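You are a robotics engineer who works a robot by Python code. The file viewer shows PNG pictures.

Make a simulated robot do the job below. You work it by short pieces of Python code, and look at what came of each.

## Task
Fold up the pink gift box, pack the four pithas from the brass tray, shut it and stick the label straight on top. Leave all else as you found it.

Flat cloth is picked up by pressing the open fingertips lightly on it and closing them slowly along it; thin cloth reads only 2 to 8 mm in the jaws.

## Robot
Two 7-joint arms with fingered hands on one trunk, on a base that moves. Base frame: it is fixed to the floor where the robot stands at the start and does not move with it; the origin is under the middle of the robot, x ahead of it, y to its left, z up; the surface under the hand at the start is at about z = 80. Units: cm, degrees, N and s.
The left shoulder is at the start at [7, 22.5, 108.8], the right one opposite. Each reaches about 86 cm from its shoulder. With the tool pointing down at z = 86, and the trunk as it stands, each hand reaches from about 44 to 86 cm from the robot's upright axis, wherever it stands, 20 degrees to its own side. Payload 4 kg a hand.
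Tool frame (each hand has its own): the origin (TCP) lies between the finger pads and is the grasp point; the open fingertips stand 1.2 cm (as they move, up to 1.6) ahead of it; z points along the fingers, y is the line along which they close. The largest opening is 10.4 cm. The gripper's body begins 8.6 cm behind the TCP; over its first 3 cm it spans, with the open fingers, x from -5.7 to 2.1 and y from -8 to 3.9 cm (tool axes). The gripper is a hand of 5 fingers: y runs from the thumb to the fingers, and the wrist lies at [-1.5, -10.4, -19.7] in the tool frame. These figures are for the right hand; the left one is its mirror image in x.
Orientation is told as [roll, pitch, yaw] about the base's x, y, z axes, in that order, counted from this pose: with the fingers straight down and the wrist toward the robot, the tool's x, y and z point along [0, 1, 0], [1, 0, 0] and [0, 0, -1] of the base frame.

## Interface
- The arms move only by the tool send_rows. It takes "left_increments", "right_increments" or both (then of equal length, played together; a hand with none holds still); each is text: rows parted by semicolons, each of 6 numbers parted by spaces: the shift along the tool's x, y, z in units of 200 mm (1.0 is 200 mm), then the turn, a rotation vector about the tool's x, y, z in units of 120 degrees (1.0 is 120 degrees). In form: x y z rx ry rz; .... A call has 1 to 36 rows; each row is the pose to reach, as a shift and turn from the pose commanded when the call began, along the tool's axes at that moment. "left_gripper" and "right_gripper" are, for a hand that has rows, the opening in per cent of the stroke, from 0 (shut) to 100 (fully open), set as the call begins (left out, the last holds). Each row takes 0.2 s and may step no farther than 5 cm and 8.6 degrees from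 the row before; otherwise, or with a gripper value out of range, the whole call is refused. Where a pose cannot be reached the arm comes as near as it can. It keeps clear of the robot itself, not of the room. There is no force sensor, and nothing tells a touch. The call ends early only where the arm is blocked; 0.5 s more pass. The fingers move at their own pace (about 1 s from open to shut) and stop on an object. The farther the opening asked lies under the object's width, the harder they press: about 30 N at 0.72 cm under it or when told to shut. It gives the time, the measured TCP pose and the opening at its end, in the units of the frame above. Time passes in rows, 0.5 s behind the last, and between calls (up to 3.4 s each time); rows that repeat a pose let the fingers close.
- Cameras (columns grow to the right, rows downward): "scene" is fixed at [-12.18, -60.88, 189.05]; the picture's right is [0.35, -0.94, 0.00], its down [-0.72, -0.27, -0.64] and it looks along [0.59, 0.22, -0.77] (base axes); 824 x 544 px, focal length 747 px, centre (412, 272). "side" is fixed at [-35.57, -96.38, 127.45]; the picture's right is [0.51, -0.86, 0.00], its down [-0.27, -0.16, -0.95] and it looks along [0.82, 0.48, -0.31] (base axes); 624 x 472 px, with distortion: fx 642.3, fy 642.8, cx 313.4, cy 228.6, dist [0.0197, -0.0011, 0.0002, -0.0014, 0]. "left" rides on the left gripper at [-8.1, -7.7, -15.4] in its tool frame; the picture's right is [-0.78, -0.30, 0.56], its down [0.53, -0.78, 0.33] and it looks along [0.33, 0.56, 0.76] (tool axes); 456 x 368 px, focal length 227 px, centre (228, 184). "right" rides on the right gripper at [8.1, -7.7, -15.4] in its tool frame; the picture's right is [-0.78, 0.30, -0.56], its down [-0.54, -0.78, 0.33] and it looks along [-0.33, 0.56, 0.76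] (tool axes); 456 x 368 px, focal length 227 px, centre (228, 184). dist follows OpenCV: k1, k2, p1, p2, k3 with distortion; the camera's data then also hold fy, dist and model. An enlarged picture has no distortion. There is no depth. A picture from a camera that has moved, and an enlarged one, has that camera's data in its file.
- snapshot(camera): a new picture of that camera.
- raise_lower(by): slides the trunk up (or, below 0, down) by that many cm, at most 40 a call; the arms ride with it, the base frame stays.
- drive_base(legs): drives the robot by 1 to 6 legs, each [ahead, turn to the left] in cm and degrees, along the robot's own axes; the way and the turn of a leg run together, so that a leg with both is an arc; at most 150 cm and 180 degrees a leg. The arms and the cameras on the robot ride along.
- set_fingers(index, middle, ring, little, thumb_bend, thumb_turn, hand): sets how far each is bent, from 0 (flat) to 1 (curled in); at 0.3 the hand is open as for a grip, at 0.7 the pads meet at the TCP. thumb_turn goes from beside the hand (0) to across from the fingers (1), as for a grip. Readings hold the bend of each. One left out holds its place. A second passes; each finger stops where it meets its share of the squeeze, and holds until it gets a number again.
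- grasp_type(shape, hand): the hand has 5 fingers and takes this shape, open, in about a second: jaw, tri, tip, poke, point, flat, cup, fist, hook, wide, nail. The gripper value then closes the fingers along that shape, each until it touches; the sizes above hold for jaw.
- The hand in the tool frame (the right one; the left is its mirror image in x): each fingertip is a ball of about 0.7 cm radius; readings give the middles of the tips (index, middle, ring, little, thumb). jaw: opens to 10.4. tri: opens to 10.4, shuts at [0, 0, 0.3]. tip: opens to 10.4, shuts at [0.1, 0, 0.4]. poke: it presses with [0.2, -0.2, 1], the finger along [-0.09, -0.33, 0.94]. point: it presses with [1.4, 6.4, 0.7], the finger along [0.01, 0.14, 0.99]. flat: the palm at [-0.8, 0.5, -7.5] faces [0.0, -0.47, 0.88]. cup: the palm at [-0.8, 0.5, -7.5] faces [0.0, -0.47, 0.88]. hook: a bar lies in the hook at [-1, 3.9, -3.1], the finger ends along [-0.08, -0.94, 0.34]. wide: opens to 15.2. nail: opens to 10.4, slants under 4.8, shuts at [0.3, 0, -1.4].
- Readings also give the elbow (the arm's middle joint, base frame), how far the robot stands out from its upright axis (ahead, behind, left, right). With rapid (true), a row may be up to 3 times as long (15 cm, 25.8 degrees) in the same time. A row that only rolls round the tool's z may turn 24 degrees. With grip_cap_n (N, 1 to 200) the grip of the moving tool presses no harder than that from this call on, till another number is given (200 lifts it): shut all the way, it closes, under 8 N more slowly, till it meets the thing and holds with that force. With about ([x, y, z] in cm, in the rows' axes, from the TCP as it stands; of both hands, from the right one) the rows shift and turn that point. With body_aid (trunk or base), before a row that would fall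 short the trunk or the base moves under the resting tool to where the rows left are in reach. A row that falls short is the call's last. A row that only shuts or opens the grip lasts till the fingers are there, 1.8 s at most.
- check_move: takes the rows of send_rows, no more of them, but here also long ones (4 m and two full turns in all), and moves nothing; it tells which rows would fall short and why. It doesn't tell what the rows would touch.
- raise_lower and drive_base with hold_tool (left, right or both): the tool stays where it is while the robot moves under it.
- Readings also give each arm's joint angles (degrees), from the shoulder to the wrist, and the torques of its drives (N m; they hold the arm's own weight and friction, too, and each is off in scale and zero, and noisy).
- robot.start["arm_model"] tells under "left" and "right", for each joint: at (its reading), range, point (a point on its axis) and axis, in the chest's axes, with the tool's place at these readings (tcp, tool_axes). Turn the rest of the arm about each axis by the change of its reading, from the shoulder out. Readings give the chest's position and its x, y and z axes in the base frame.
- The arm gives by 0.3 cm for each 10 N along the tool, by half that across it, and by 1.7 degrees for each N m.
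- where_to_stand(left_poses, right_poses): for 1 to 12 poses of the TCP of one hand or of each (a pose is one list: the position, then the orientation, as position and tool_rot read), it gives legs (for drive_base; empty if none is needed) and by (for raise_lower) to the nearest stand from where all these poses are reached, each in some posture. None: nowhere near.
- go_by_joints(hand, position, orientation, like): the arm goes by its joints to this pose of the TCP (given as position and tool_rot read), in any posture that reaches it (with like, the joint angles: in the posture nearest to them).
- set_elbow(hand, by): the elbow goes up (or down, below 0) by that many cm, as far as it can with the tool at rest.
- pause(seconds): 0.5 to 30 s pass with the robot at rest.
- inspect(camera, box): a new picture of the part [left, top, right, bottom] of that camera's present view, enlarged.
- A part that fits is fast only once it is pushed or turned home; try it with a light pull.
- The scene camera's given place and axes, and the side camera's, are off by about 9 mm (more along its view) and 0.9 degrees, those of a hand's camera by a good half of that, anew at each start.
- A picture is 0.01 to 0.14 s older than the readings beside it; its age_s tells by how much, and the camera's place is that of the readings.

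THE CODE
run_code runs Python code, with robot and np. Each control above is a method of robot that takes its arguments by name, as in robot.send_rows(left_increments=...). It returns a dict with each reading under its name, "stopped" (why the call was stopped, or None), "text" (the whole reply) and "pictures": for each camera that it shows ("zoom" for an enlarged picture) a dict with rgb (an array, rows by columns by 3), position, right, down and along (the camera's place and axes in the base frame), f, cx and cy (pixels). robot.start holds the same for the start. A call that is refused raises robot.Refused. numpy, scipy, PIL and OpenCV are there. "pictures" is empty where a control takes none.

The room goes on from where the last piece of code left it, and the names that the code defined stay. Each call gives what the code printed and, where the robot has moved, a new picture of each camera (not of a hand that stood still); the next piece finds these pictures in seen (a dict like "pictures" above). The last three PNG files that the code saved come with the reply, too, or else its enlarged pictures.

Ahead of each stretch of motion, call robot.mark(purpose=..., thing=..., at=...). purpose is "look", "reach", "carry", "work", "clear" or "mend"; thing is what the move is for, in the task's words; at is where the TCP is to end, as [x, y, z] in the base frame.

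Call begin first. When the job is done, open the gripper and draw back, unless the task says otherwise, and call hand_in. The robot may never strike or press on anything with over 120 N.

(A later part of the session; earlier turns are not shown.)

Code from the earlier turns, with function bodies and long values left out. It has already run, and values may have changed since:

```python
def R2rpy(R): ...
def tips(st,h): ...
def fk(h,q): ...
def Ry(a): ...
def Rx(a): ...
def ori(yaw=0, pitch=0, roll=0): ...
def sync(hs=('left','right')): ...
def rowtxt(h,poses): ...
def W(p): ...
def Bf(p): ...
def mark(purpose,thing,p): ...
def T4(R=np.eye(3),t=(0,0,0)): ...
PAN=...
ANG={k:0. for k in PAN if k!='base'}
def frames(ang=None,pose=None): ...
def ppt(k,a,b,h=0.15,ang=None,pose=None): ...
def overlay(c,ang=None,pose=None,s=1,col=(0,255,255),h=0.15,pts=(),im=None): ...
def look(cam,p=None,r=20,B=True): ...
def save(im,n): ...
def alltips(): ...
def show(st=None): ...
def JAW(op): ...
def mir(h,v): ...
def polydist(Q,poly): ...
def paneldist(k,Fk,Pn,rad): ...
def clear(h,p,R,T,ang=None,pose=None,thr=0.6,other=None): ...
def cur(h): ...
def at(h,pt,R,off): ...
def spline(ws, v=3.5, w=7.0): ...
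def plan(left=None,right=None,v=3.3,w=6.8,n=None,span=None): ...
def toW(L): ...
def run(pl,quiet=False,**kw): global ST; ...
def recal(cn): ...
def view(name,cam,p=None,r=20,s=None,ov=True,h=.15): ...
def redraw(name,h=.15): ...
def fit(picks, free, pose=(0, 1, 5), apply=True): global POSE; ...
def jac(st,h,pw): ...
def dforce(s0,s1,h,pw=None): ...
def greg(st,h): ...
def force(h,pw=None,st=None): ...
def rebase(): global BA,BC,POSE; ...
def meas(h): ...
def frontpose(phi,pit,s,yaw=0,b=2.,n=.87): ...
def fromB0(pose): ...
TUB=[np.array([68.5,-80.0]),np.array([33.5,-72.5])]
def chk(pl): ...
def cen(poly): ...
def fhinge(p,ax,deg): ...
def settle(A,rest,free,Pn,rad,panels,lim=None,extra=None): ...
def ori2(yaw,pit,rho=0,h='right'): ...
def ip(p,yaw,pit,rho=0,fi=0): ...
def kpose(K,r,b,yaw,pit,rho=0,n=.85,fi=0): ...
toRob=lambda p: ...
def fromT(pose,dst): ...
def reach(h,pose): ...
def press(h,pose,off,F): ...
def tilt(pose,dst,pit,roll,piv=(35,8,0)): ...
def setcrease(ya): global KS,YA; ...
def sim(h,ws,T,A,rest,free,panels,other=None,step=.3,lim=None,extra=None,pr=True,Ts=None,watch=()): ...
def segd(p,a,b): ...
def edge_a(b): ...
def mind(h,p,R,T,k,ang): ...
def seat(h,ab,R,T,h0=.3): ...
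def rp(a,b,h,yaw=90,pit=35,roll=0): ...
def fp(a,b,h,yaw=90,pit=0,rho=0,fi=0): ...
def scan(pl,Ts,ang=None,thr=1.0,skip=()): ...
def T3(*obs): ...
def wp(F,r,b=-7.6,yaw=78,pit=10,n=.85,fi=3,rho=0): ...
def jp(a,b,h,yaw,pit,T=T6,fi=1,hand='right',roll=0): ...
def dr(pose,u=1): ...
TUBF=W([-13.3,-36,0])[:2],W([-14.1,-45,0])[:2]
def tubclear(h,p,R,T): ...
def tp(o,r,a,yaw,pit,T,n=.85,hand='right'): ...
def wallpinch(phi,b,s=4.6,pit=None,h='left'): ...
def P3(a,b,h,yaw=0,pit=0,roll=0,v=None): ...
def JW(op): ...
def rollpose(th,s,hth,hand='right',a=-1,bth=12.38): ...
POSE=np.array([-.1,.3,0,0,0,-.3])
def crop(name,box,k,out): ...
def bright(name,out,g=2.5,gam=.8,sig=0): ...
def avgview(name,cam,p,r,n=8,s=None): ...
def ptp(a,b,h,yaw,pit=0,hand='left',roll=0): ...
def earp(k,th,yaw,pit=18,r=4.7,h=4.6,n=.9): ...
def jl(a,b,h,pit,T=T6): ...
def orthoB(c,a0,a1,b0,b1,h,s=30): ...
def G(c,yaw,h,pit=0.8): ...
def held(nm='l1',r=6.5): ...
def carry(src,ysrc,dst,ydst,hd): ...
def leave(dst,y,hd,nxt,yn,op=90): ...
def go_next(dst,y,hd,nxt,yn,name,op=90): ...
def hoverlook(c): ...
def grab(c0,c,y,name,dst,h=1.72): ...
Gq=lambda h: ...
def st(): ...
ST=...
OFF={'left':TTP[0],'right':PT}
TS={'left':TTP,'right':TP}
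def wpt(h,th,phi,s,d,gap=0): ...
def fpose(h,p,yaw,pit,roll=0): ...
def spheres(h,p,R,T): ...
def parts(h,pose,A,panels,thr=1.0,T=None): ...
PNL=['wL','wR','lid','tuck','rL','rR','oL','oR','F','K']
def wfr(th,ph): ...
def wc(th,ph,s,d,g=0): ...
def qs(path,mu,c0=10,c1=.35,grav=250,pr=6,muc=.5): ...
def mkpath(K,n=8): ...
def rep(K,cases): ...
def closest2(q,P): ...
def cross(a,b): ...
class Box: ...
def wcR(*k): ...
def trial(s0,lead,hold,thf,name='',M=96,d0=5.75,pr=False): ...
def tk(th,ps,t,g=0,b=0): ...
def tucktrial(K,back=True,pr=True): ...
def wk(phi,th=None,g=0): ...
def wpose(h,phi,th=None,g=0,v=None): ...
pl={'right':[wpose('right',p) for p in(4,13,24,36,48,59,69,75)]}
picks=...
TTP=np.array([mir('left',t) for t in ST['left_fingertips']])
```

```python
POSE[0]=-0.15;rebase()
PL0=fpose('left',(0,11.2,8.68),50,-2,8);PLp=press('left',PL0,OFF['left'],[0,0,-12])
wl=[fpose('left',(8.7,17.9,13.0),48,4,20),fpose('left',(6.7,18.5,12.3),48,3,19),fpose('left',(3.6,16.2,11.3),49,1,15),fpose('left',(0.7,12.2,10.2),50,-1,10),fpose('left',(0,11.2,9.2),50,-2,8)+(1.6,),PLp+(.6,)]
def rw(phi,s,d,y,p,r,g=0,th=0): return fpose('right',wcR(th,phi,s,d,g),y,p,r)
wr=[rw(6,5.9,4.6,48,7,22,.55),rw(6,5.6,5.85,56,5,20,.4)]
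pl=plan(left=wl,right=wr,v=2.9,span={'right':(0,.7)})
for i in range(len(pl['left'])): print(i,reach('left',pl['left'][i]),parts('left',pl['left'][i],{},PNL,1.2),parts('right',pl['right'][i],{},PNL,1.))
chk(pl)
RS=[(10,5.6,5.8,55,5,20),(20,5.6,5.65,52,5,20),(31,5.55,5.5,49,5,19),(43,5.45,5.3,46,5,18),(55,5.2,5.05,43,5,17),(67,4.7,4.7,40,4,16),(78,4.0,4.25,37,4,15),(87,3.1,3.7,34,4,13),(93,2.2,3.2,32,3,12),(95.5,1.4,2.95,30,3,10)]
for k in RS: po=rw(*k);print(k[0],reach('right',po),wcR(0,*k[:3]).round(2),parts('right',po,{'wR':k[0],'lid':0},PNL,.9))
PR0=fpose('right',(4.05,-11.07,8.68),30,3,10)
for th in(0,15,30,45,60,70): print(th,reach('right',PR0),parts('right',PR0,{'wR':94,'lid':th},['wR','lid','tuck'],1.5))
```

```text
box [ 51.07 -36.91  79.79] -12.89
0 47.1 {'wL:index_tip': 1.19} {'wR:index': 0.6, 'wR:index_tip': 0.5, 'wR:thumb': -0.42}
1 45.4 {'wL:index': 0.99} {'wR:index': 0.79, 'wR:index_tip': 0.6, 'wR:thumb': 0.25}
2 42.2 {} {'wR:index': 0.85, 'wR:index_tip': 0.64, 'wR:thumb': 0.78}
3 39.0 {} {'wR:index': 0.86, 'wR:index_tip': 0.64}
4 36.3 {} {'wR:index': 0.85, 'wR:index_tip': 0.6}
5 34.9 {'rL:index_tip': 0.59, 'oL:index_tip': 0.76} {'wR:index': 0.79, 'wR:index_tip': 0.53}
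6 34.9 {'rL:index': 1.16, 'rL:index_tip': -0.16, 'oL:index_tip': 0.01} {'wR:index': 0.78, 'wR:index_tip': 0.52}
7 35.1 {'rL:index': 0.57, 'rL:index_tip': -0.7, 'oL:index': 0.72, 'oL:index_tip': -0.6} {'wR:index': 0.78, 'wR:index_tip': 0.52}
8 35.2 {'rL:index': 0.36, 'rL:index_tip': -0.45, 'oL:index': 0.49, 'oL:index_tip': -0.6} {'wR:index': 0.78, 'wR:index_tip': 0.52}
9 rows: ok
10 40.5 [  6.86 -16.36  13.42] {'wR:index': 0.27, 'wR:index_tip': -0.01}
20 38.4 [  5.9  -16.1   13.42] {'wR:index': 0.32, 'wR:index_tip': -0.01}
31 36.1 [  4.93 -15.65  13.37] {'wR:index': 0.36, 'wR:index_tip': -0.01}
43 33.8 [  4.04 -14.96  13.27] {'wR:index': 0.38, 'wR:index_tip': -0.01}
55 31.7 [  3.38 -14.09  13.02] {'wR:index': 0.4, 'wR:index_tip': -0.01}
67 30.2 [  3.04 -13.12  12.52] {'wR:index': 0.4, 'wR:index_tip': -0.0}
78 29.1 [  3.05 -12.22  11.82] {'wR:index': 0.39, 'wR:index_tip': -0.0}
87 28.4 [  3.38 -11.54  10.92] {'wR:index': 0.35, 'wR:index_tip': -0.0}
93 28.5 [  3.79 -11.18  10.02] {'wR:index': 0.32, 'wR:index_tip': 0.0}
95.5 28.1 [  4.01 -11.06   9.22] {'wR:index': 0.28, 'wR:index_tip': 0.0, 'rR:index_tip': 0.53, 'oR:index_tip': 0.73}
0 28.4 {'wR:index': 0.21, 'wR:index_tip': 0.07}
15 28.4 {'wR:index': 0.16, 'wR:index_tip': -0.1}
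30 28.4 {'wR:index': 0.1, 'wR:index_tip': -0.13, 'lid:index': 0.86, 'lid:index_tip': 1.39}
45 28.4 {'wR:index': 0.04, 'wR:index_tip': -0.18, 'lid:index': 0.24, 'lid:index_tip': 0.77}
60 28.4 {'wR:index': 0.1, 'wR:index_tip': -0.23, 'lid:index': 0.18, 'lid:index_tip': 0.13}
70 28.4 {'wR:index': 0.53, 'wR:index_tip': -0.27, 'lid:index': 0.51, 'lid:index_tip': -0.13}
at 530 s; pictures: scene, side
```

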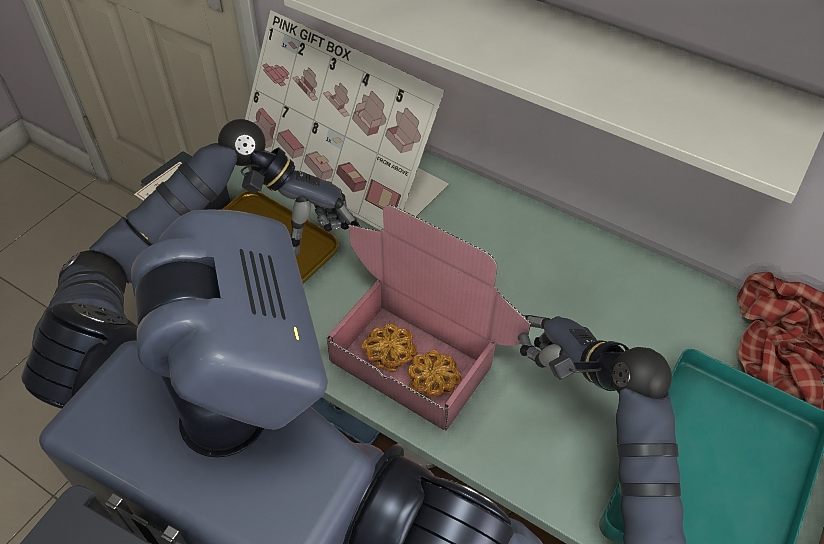

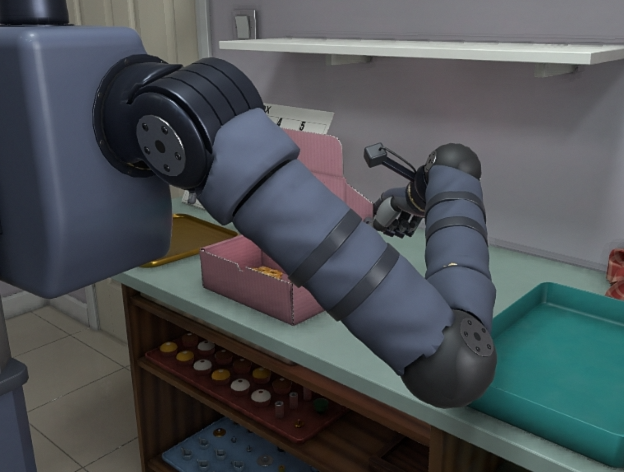

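```python
wr=[rw(7,6.0,4.7,45,8,23,.12),rw(6,5.7,5.5,52,6,21,.3),rw(6,5.6,5.85,56,5,20,.35)]
pl=plan(left=wl,right=wr,v=2.9,span={'right':(0,.7)})
for i in range(3): print(i,parts('right',pl['right'][i],{},PNL,1.))
if chk(pl):
    mark('mend','gift box, held by its left wall',PL0[0])
    run(pl,grip_cap_n=200);print(force('left')[0],force('right')[0])
    view('s1','scene',[3,0,12],20);view('l1','left',[0,11,8],7);view('r1','right',[6,-14,13],9)
```

```text
0 {'wR:index': 0.38, 'wR:index_tip': 0.26, 'wR:thumb': -0.04}
1 {'wR:index': 0.29, 'wR:index_tip': 0.11, 'wR:thumb': 0.84}
2 {'wR:index': 0.35, 'wR:index_tip': 0.15}
9 rows: ok
t 535.4 stopped None
left B [-3.75 16.03  8.78] rpy [ -7.1   2.  -50.3] err [ 0.22 -0.21  0.51] [-1.3 -1.5 -0.4] open 9.12 tip [0.3, 0.93, 0.95, 0.96, 0.34, 0.97]
   tips [[0.07, 11.43, 8.54], [-2.7, 17.15, 13.46], [-1.62, 18.38, 13.96], [-0.79, 19.37, 14.52], [-7.53, 20.53, 8.83]]
   q [27.1, 49.0, -30.3, 121.0, 72.3, -76.9, -8.1] tau [5.47, 6.59, 2.07, 0.04, -0.9, -1.36, -0.12]
right B [  5.13 -22.25  12.43] rpy [20.1 -4.9 55.6] err [-0.1   0.1   0.08] [-0.   0.1 -0.4] open 9.6 point [0.29, 1.0, 1.0, 1.0, 0.98, 0.87]
   tips [[7.48, -16.44, 13.45], [6.85, -24.76, 17.47], [8.01, -26.01, 17.42], [9.1, -26.66, 17.35], [5.99, -19.46, 15.84]]
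   q [23.7, 48.3, -13.4, 106.8, 88.5, -80.6, -15.1] tau [10.04, 11.7, 4.98, 1.85, 0.58, 0.77, -0.15]
[ -2.6   5.  -10.6] [ 0.2 -1.6  1.5]
at 541 s; pictures: scene, right, left, side, s1.png, l1.png, r1.png
```

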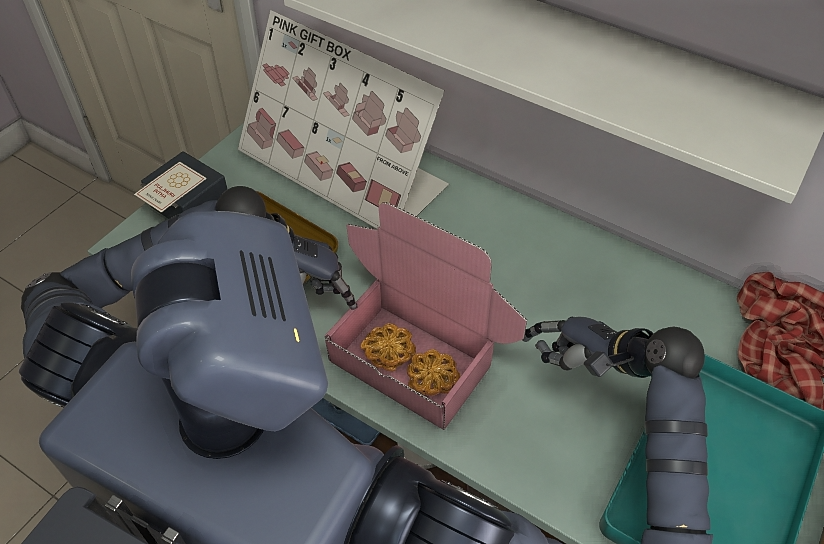

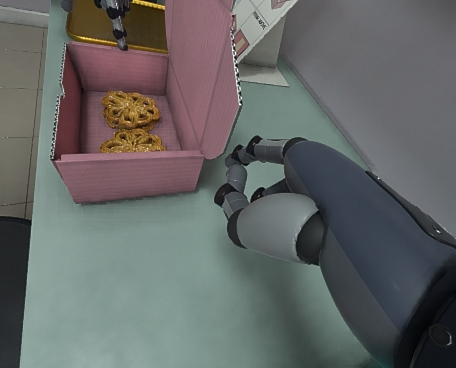

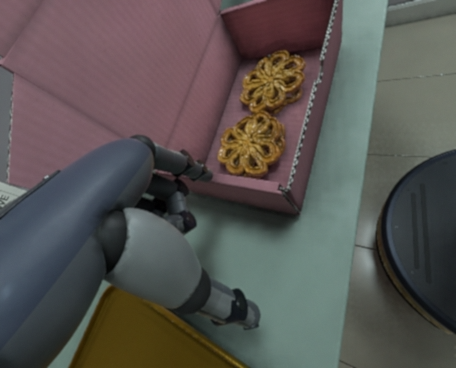

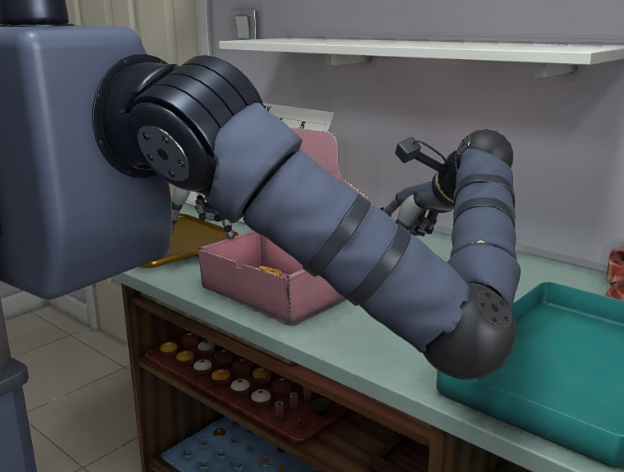

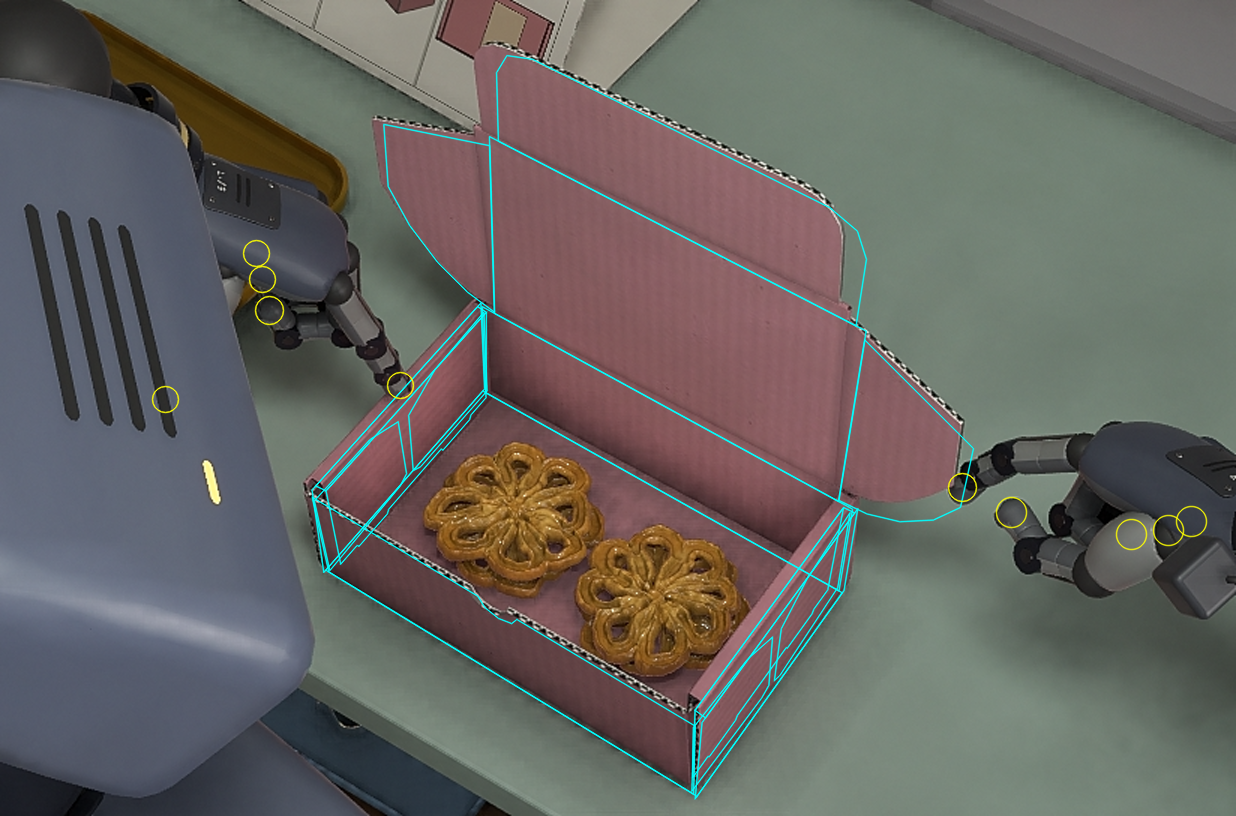

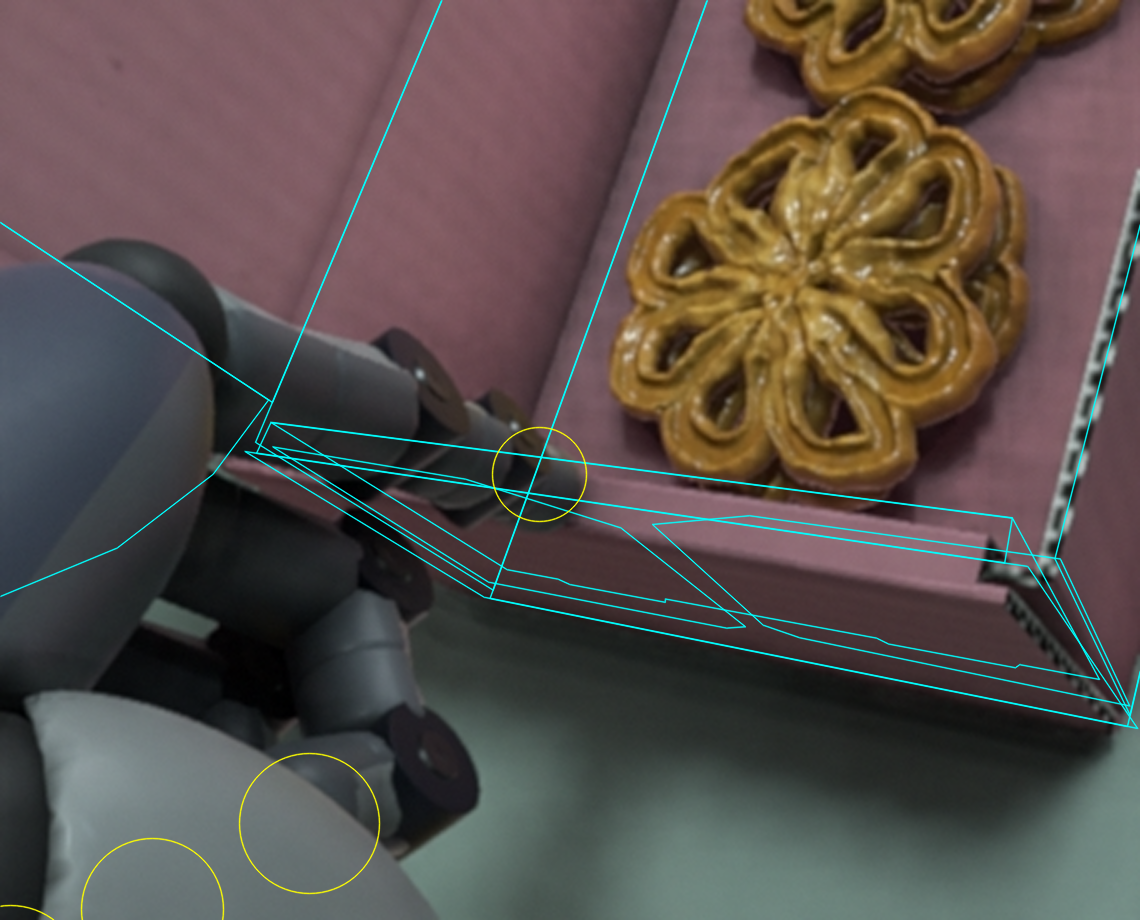

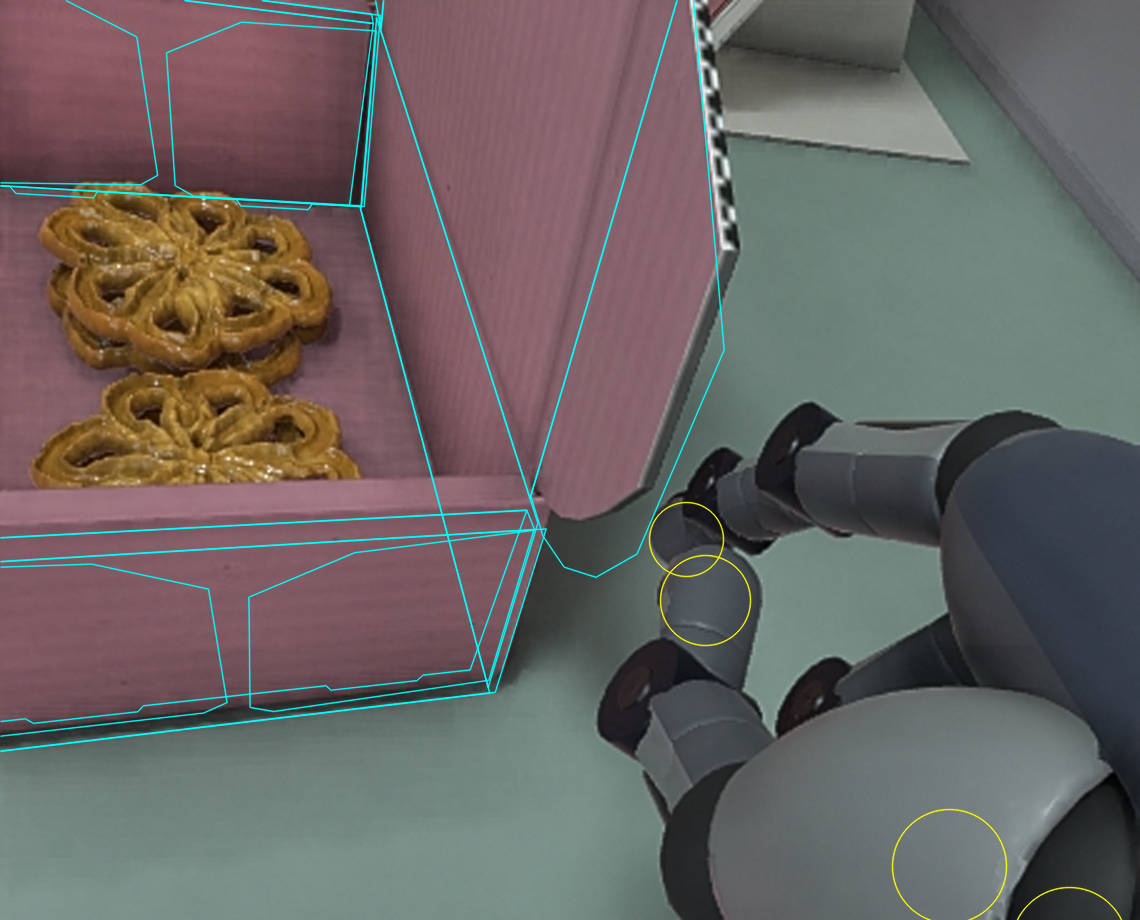

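```python
p,R=cur('left');pl={'left':[(p+[0.02,-.2,0],R),(p+[0.05,-.43,0],R)]}
mark('mend','gift box, held by its left wall',pl['left'][-1][0])
run(pl);print(force('left')[0],force('right')[0])
view('s1','scene',[3,0,12],20);view('l1','left',[0,11,8],7);view('r1','right',[4,-12,11],12)
```

```text
t 542.8 stopped None
left B [-3.58 15.65  8.96] rpy [ -7.    1.7 -49.9] err [ 0.34 -0.16  0.69] [-1.5 -1.8  0. ] open 9.19 tip [0.33, 0.93, 0.95, 0.96, 0.34, 0.97]
   tips [[0.13, 11.45, 8.51], [-2.56, 16.79, 13.64], [-1.5, 18.03, 14.14], [-0.67, 19.03, 14.7], [-7.39, 20.12, 8.98]]
   q [27.4, 48.5, -30.5, 121.4, 71.5, -76.9, -7.1] tau [4.34, 6.09, 0.51, 0.97, -0.42, -1.91, -0.12]
right B [  5.16 -22.22  12.46] rpy [20.1 -4.9 55.7] err [-0.06  0.13  0.11] [-0.   0.1 -0.3] open 9.6 point [0.29, 1.0, 1.0, 1.0, 0.98, 0.87]
   tips [[7.51, -16.41, 13.48], [6.89, -24.73, 17.5], [8.06, -25.98, 17.45], [9.14, -26.62, 17.38], [6.02, -19.43, 15.87]]
   q [23.7, 48.3, -13.4, 106.8, 88.5, -80.6, -15.1] tau [10.04, 12.38, 4.92, 1.89, 0.58, 0.75, -0.16]
[ -5.6   4.2 -12.3] [ 0.  -1.8  1.6]
at 548 s; pictures: scene, left, side, s1.png, l1.png, r1.png
```

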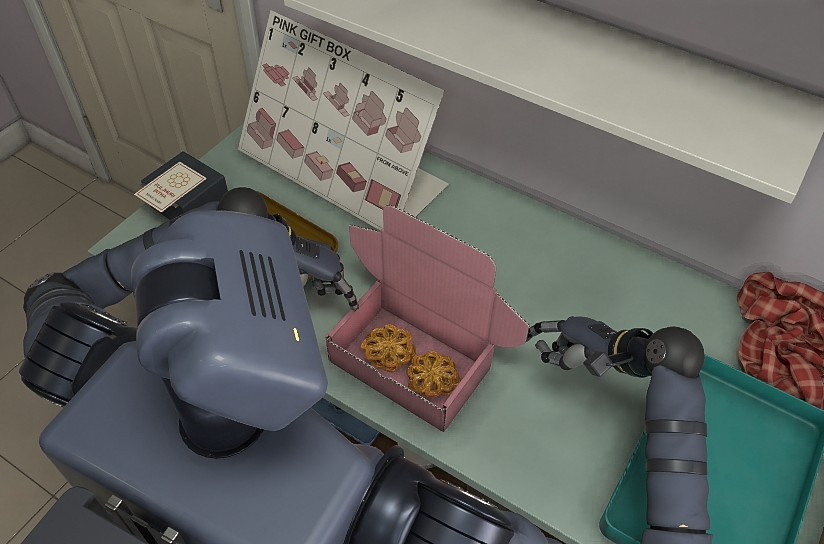

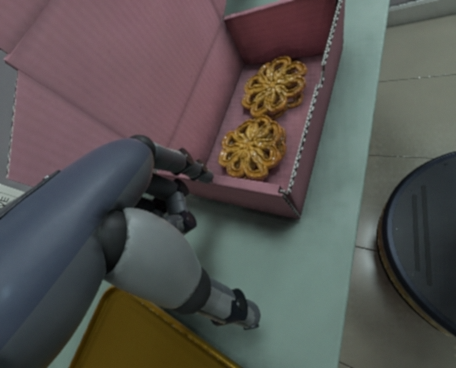

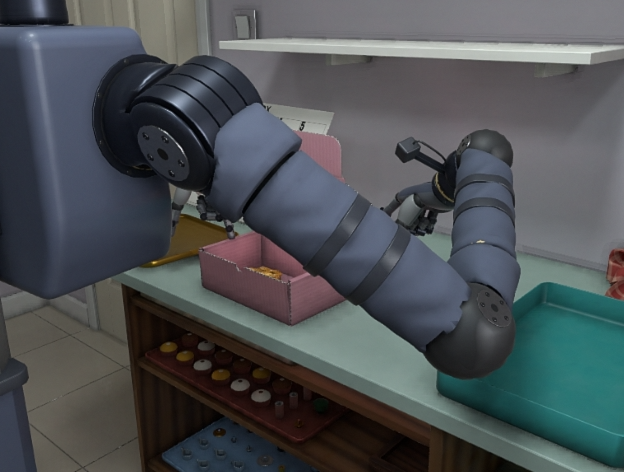

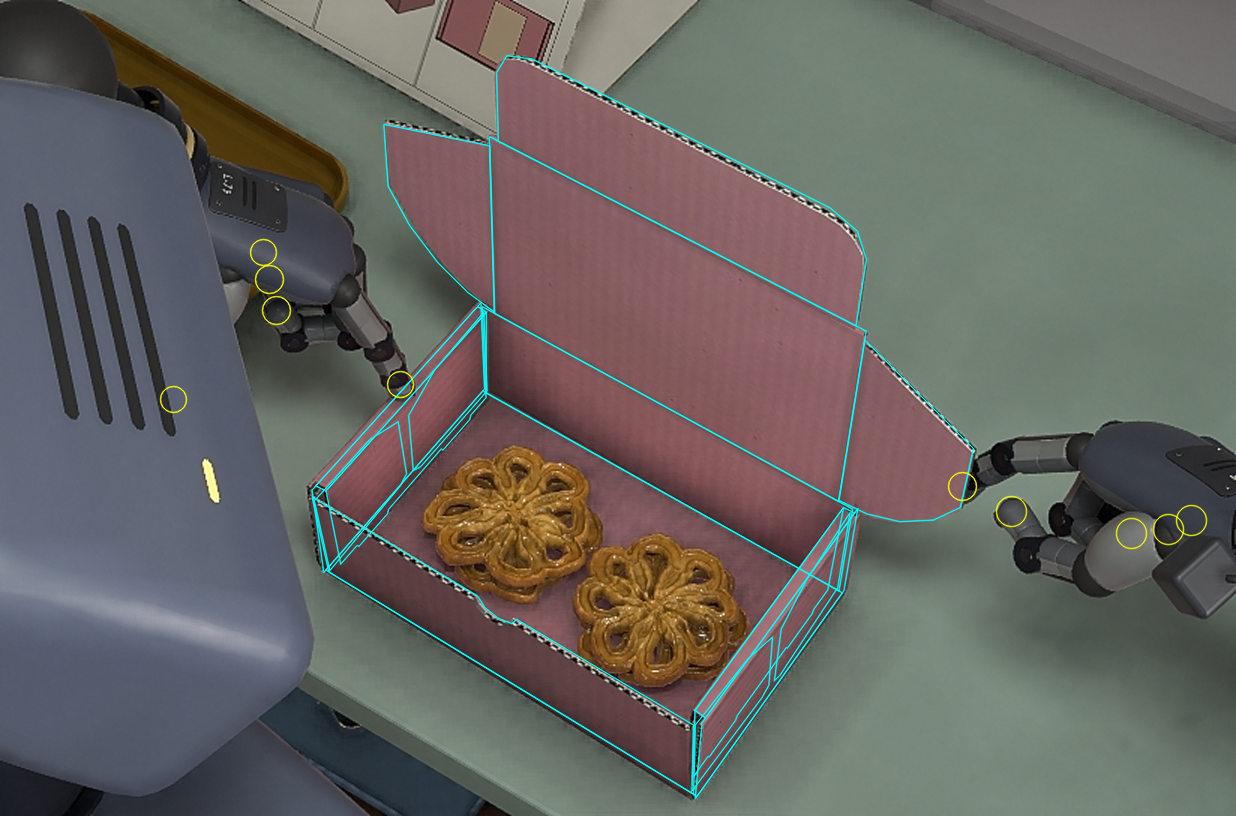

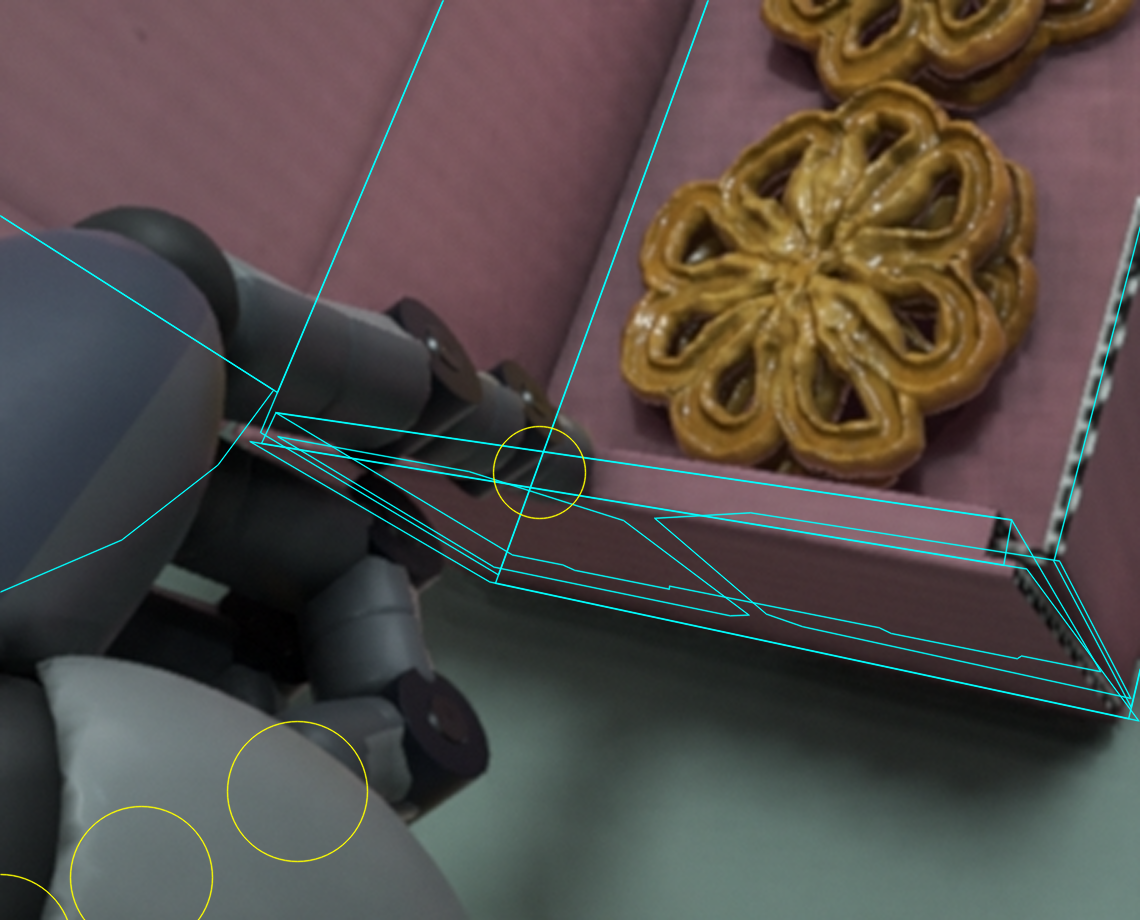

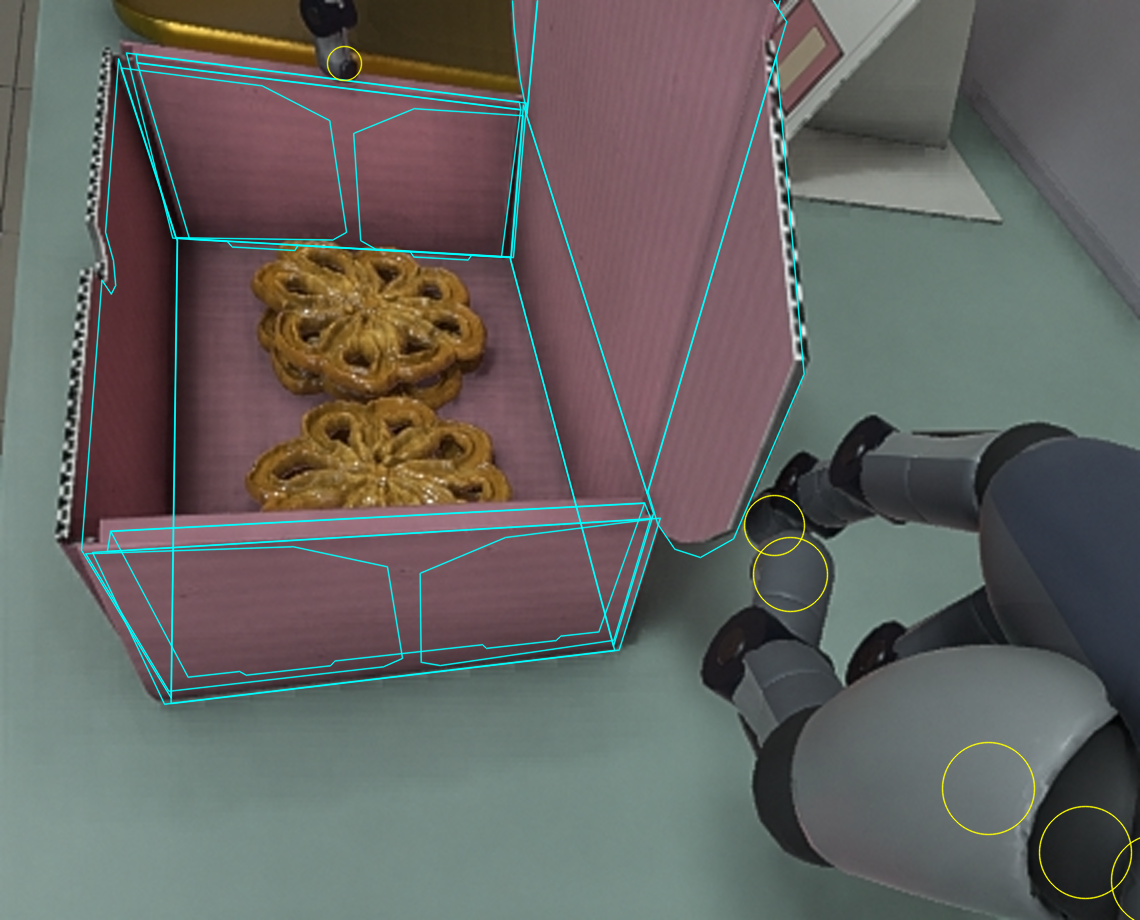

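```python
p,R=cur('left');pl={'right':[rw(*k) for k in RS[:5]],'left':[(p+[0.04,-.1,0],R)]+[(p+[0.08,-.18,0],R)]*4}
if chk(pl):
    mark('work','right wing of the gift box lid',PR0[0])
    run(pl);print(force('left')[0],force('right')[0]);ANG.update(wR=55)
    view('s1','scene',[3,0,12],20);view('r1','right',[4,-12,11],12)
```

```text
5 rows: ok
t 552.1 stopped None
left B [-3.7  15.36  9.01] rpy [ -6.9   1.7 -49.8] err [ 0.13 -0.27  0.74] [-1.4 -1.9  0.1] open 9.03 tip [0.35, 0.93, 0.95, 0.96, 0.34, 0.97]
   tips [[-0.4, 11.14, 8.54], [-2.69, 16.49, 13.7], [-1.63, 17.73, 14.19], [-0.81, 18.73, 14.76], [-7.52, 19.82, 9.03]]
   q [27.5, 48.3, -30.7, 121.5, 71.3, -76.9, -6.8] tau [4.14, 6.21, 0.25, 0.49, -0.26, -1.77, -0.16]
right B [ -0.52 -19.53  12.37] rpy [17.  -5.7 42.4] err [-0.26 -0.2   0.35] [ 0.5 -0.5 -0.6] open 9.6 point [0.28, 1.0, 1.0, 1.0, 0.96, 0.87]
   tips [[3.21, -14.46, 13.36], [0.33, -22.22, 17.53], [1.17, -23.71, 17.57], [2.08, -24.59, 17.57], [0.8, -17.06, 15.7]]
   q [8.9, 52.0, -8.4, 128.7, 73.0, -70.5, 8.2] tau [5.89, 9.86, 2.61, 2.57, 0.84, 1.19, -0.25]
[ -5.3   3.1 -13.2] [-0.3  5.  -2.7]
at 556 s; pictures: scene, right, side, s1.png, r1.png
```

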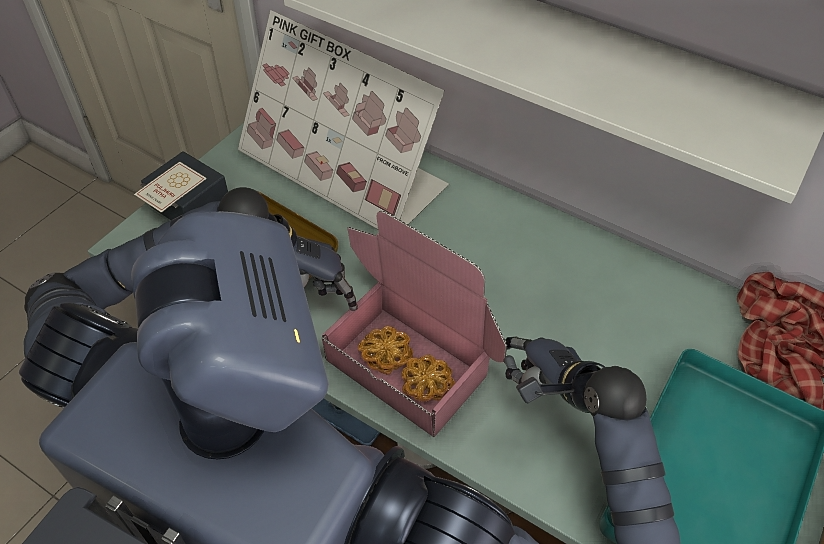

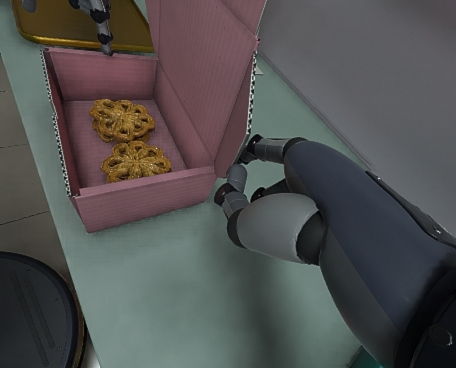

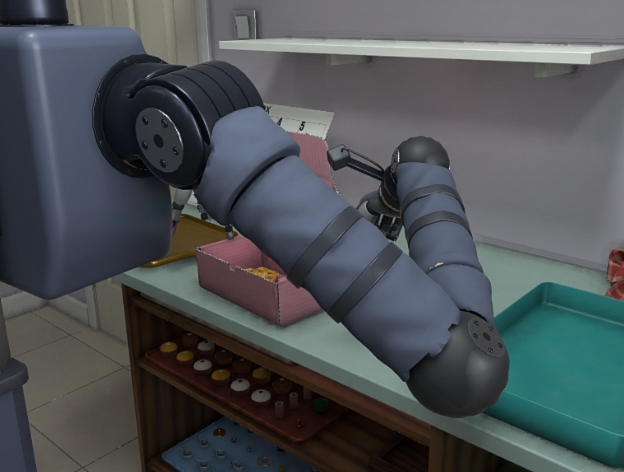

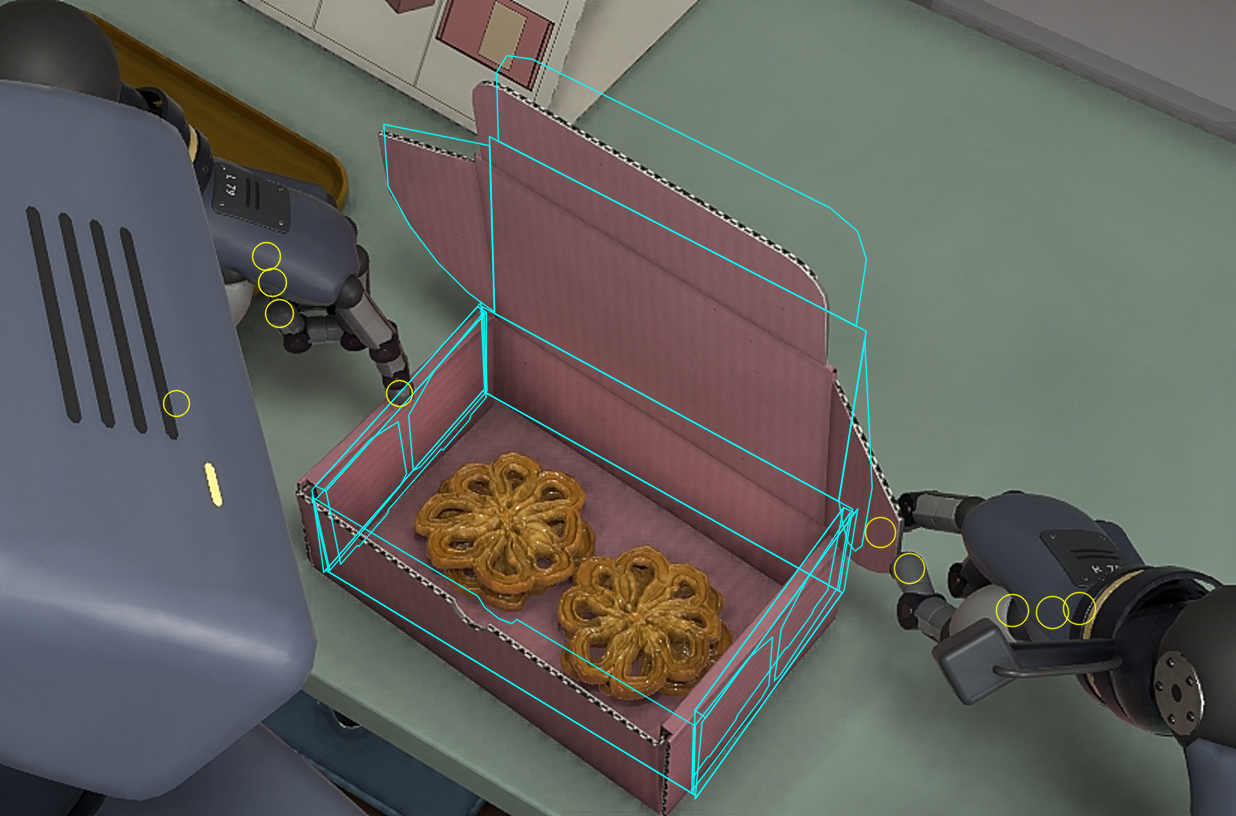

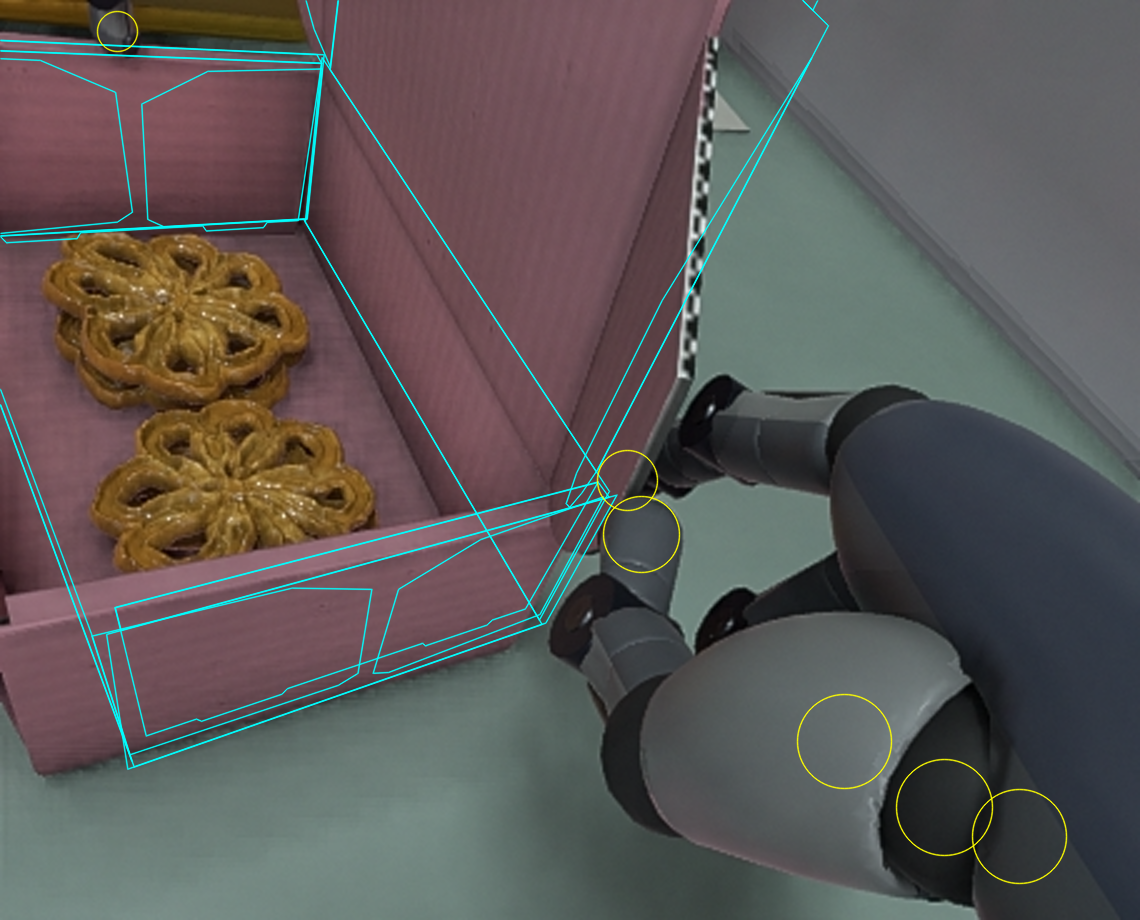

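```python
picks=[('s1','F',(-14.57,11.3,0.15),(299,488)),('s1','F',(-14.57,-11.3,0.15),(660,742)),('s1','tuck',(28.45,-9.97,.3),(826,362)),('s1','wR',(25.43,-17.0,.15),(900,522)),('s1','wL',(25.43,17.0,.3),(379,134)),('s1','wL',(20.7,17.03,.3),(387,193)),('s1','wL',(27.8,10.5,.3),(476,163)),('s1','wR',(27.8,-10.5,.15),(836,385)),('s1','base',(-7.18,11.5,0),(310,562)),('s1','lid',(14.8,-10.5,.3),(825,530)),
('r1','wR',(25.43,-17.0,.15),(686,378)),('r1','wR',(27.8,-10.5,.15),(712,38)),('r1','base',(-7.18,-11.6,0),(40,772))]
ANG.update(wR=30);fit(picks,['lid','wR','wL'])
print([ppt('base',-7.2,b,0).round(1) for b in(-11.5,11.5)],edge_a(-11),edge_a(11),Bf(ST['right_elbow']).round(1),ST['right_elbow'],TUB,TUBF)
F_=frames();print('finger on wing',((Bf(tips(ST,'right'))[0]-F_['wR'][:3,3])@F_['wR'][:3,:3]).round(2),force('right'))
view('s1','scene',[3,0,12],20);view('d1','side',[-30,-42,10],16,ov=False);view('l1','left',[0,3,8],16)
```

```text
pose [-0.91  0.38  0.    0.    0.   -4.58] {'lid': 3.8, 'wR': 27.7, 'wL': 2.5} res [0.07 0.19 0.32 0.03 0.04 0.04 0.09 0.19 0.16 0.18 0.26 0.35 0.29]
[array([ -9. , -10.5,   0. ]), array([-7.2, 12.4,  0. ])] -11.985673618094904 -12.484586203738179 [-25.8 -51.8  17.6] [14.41, -81.63, 97.41] [array([ 68.5, -80. ]), array([ 33.5, -72.5])] (array([ 32.73763394, -74.40875996]), array([ 30.88457866, -83.25218611]))
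finger on wing [ 20.34 -14.65  -0.47] (array([-0.3,  5. , -2.7]), array([ 0.05,  2.84, -0.24, -0.76,  0.21,  0.12, -0.26]))
at 562 s; pictures: s1.png, d1.png, l1.png
```

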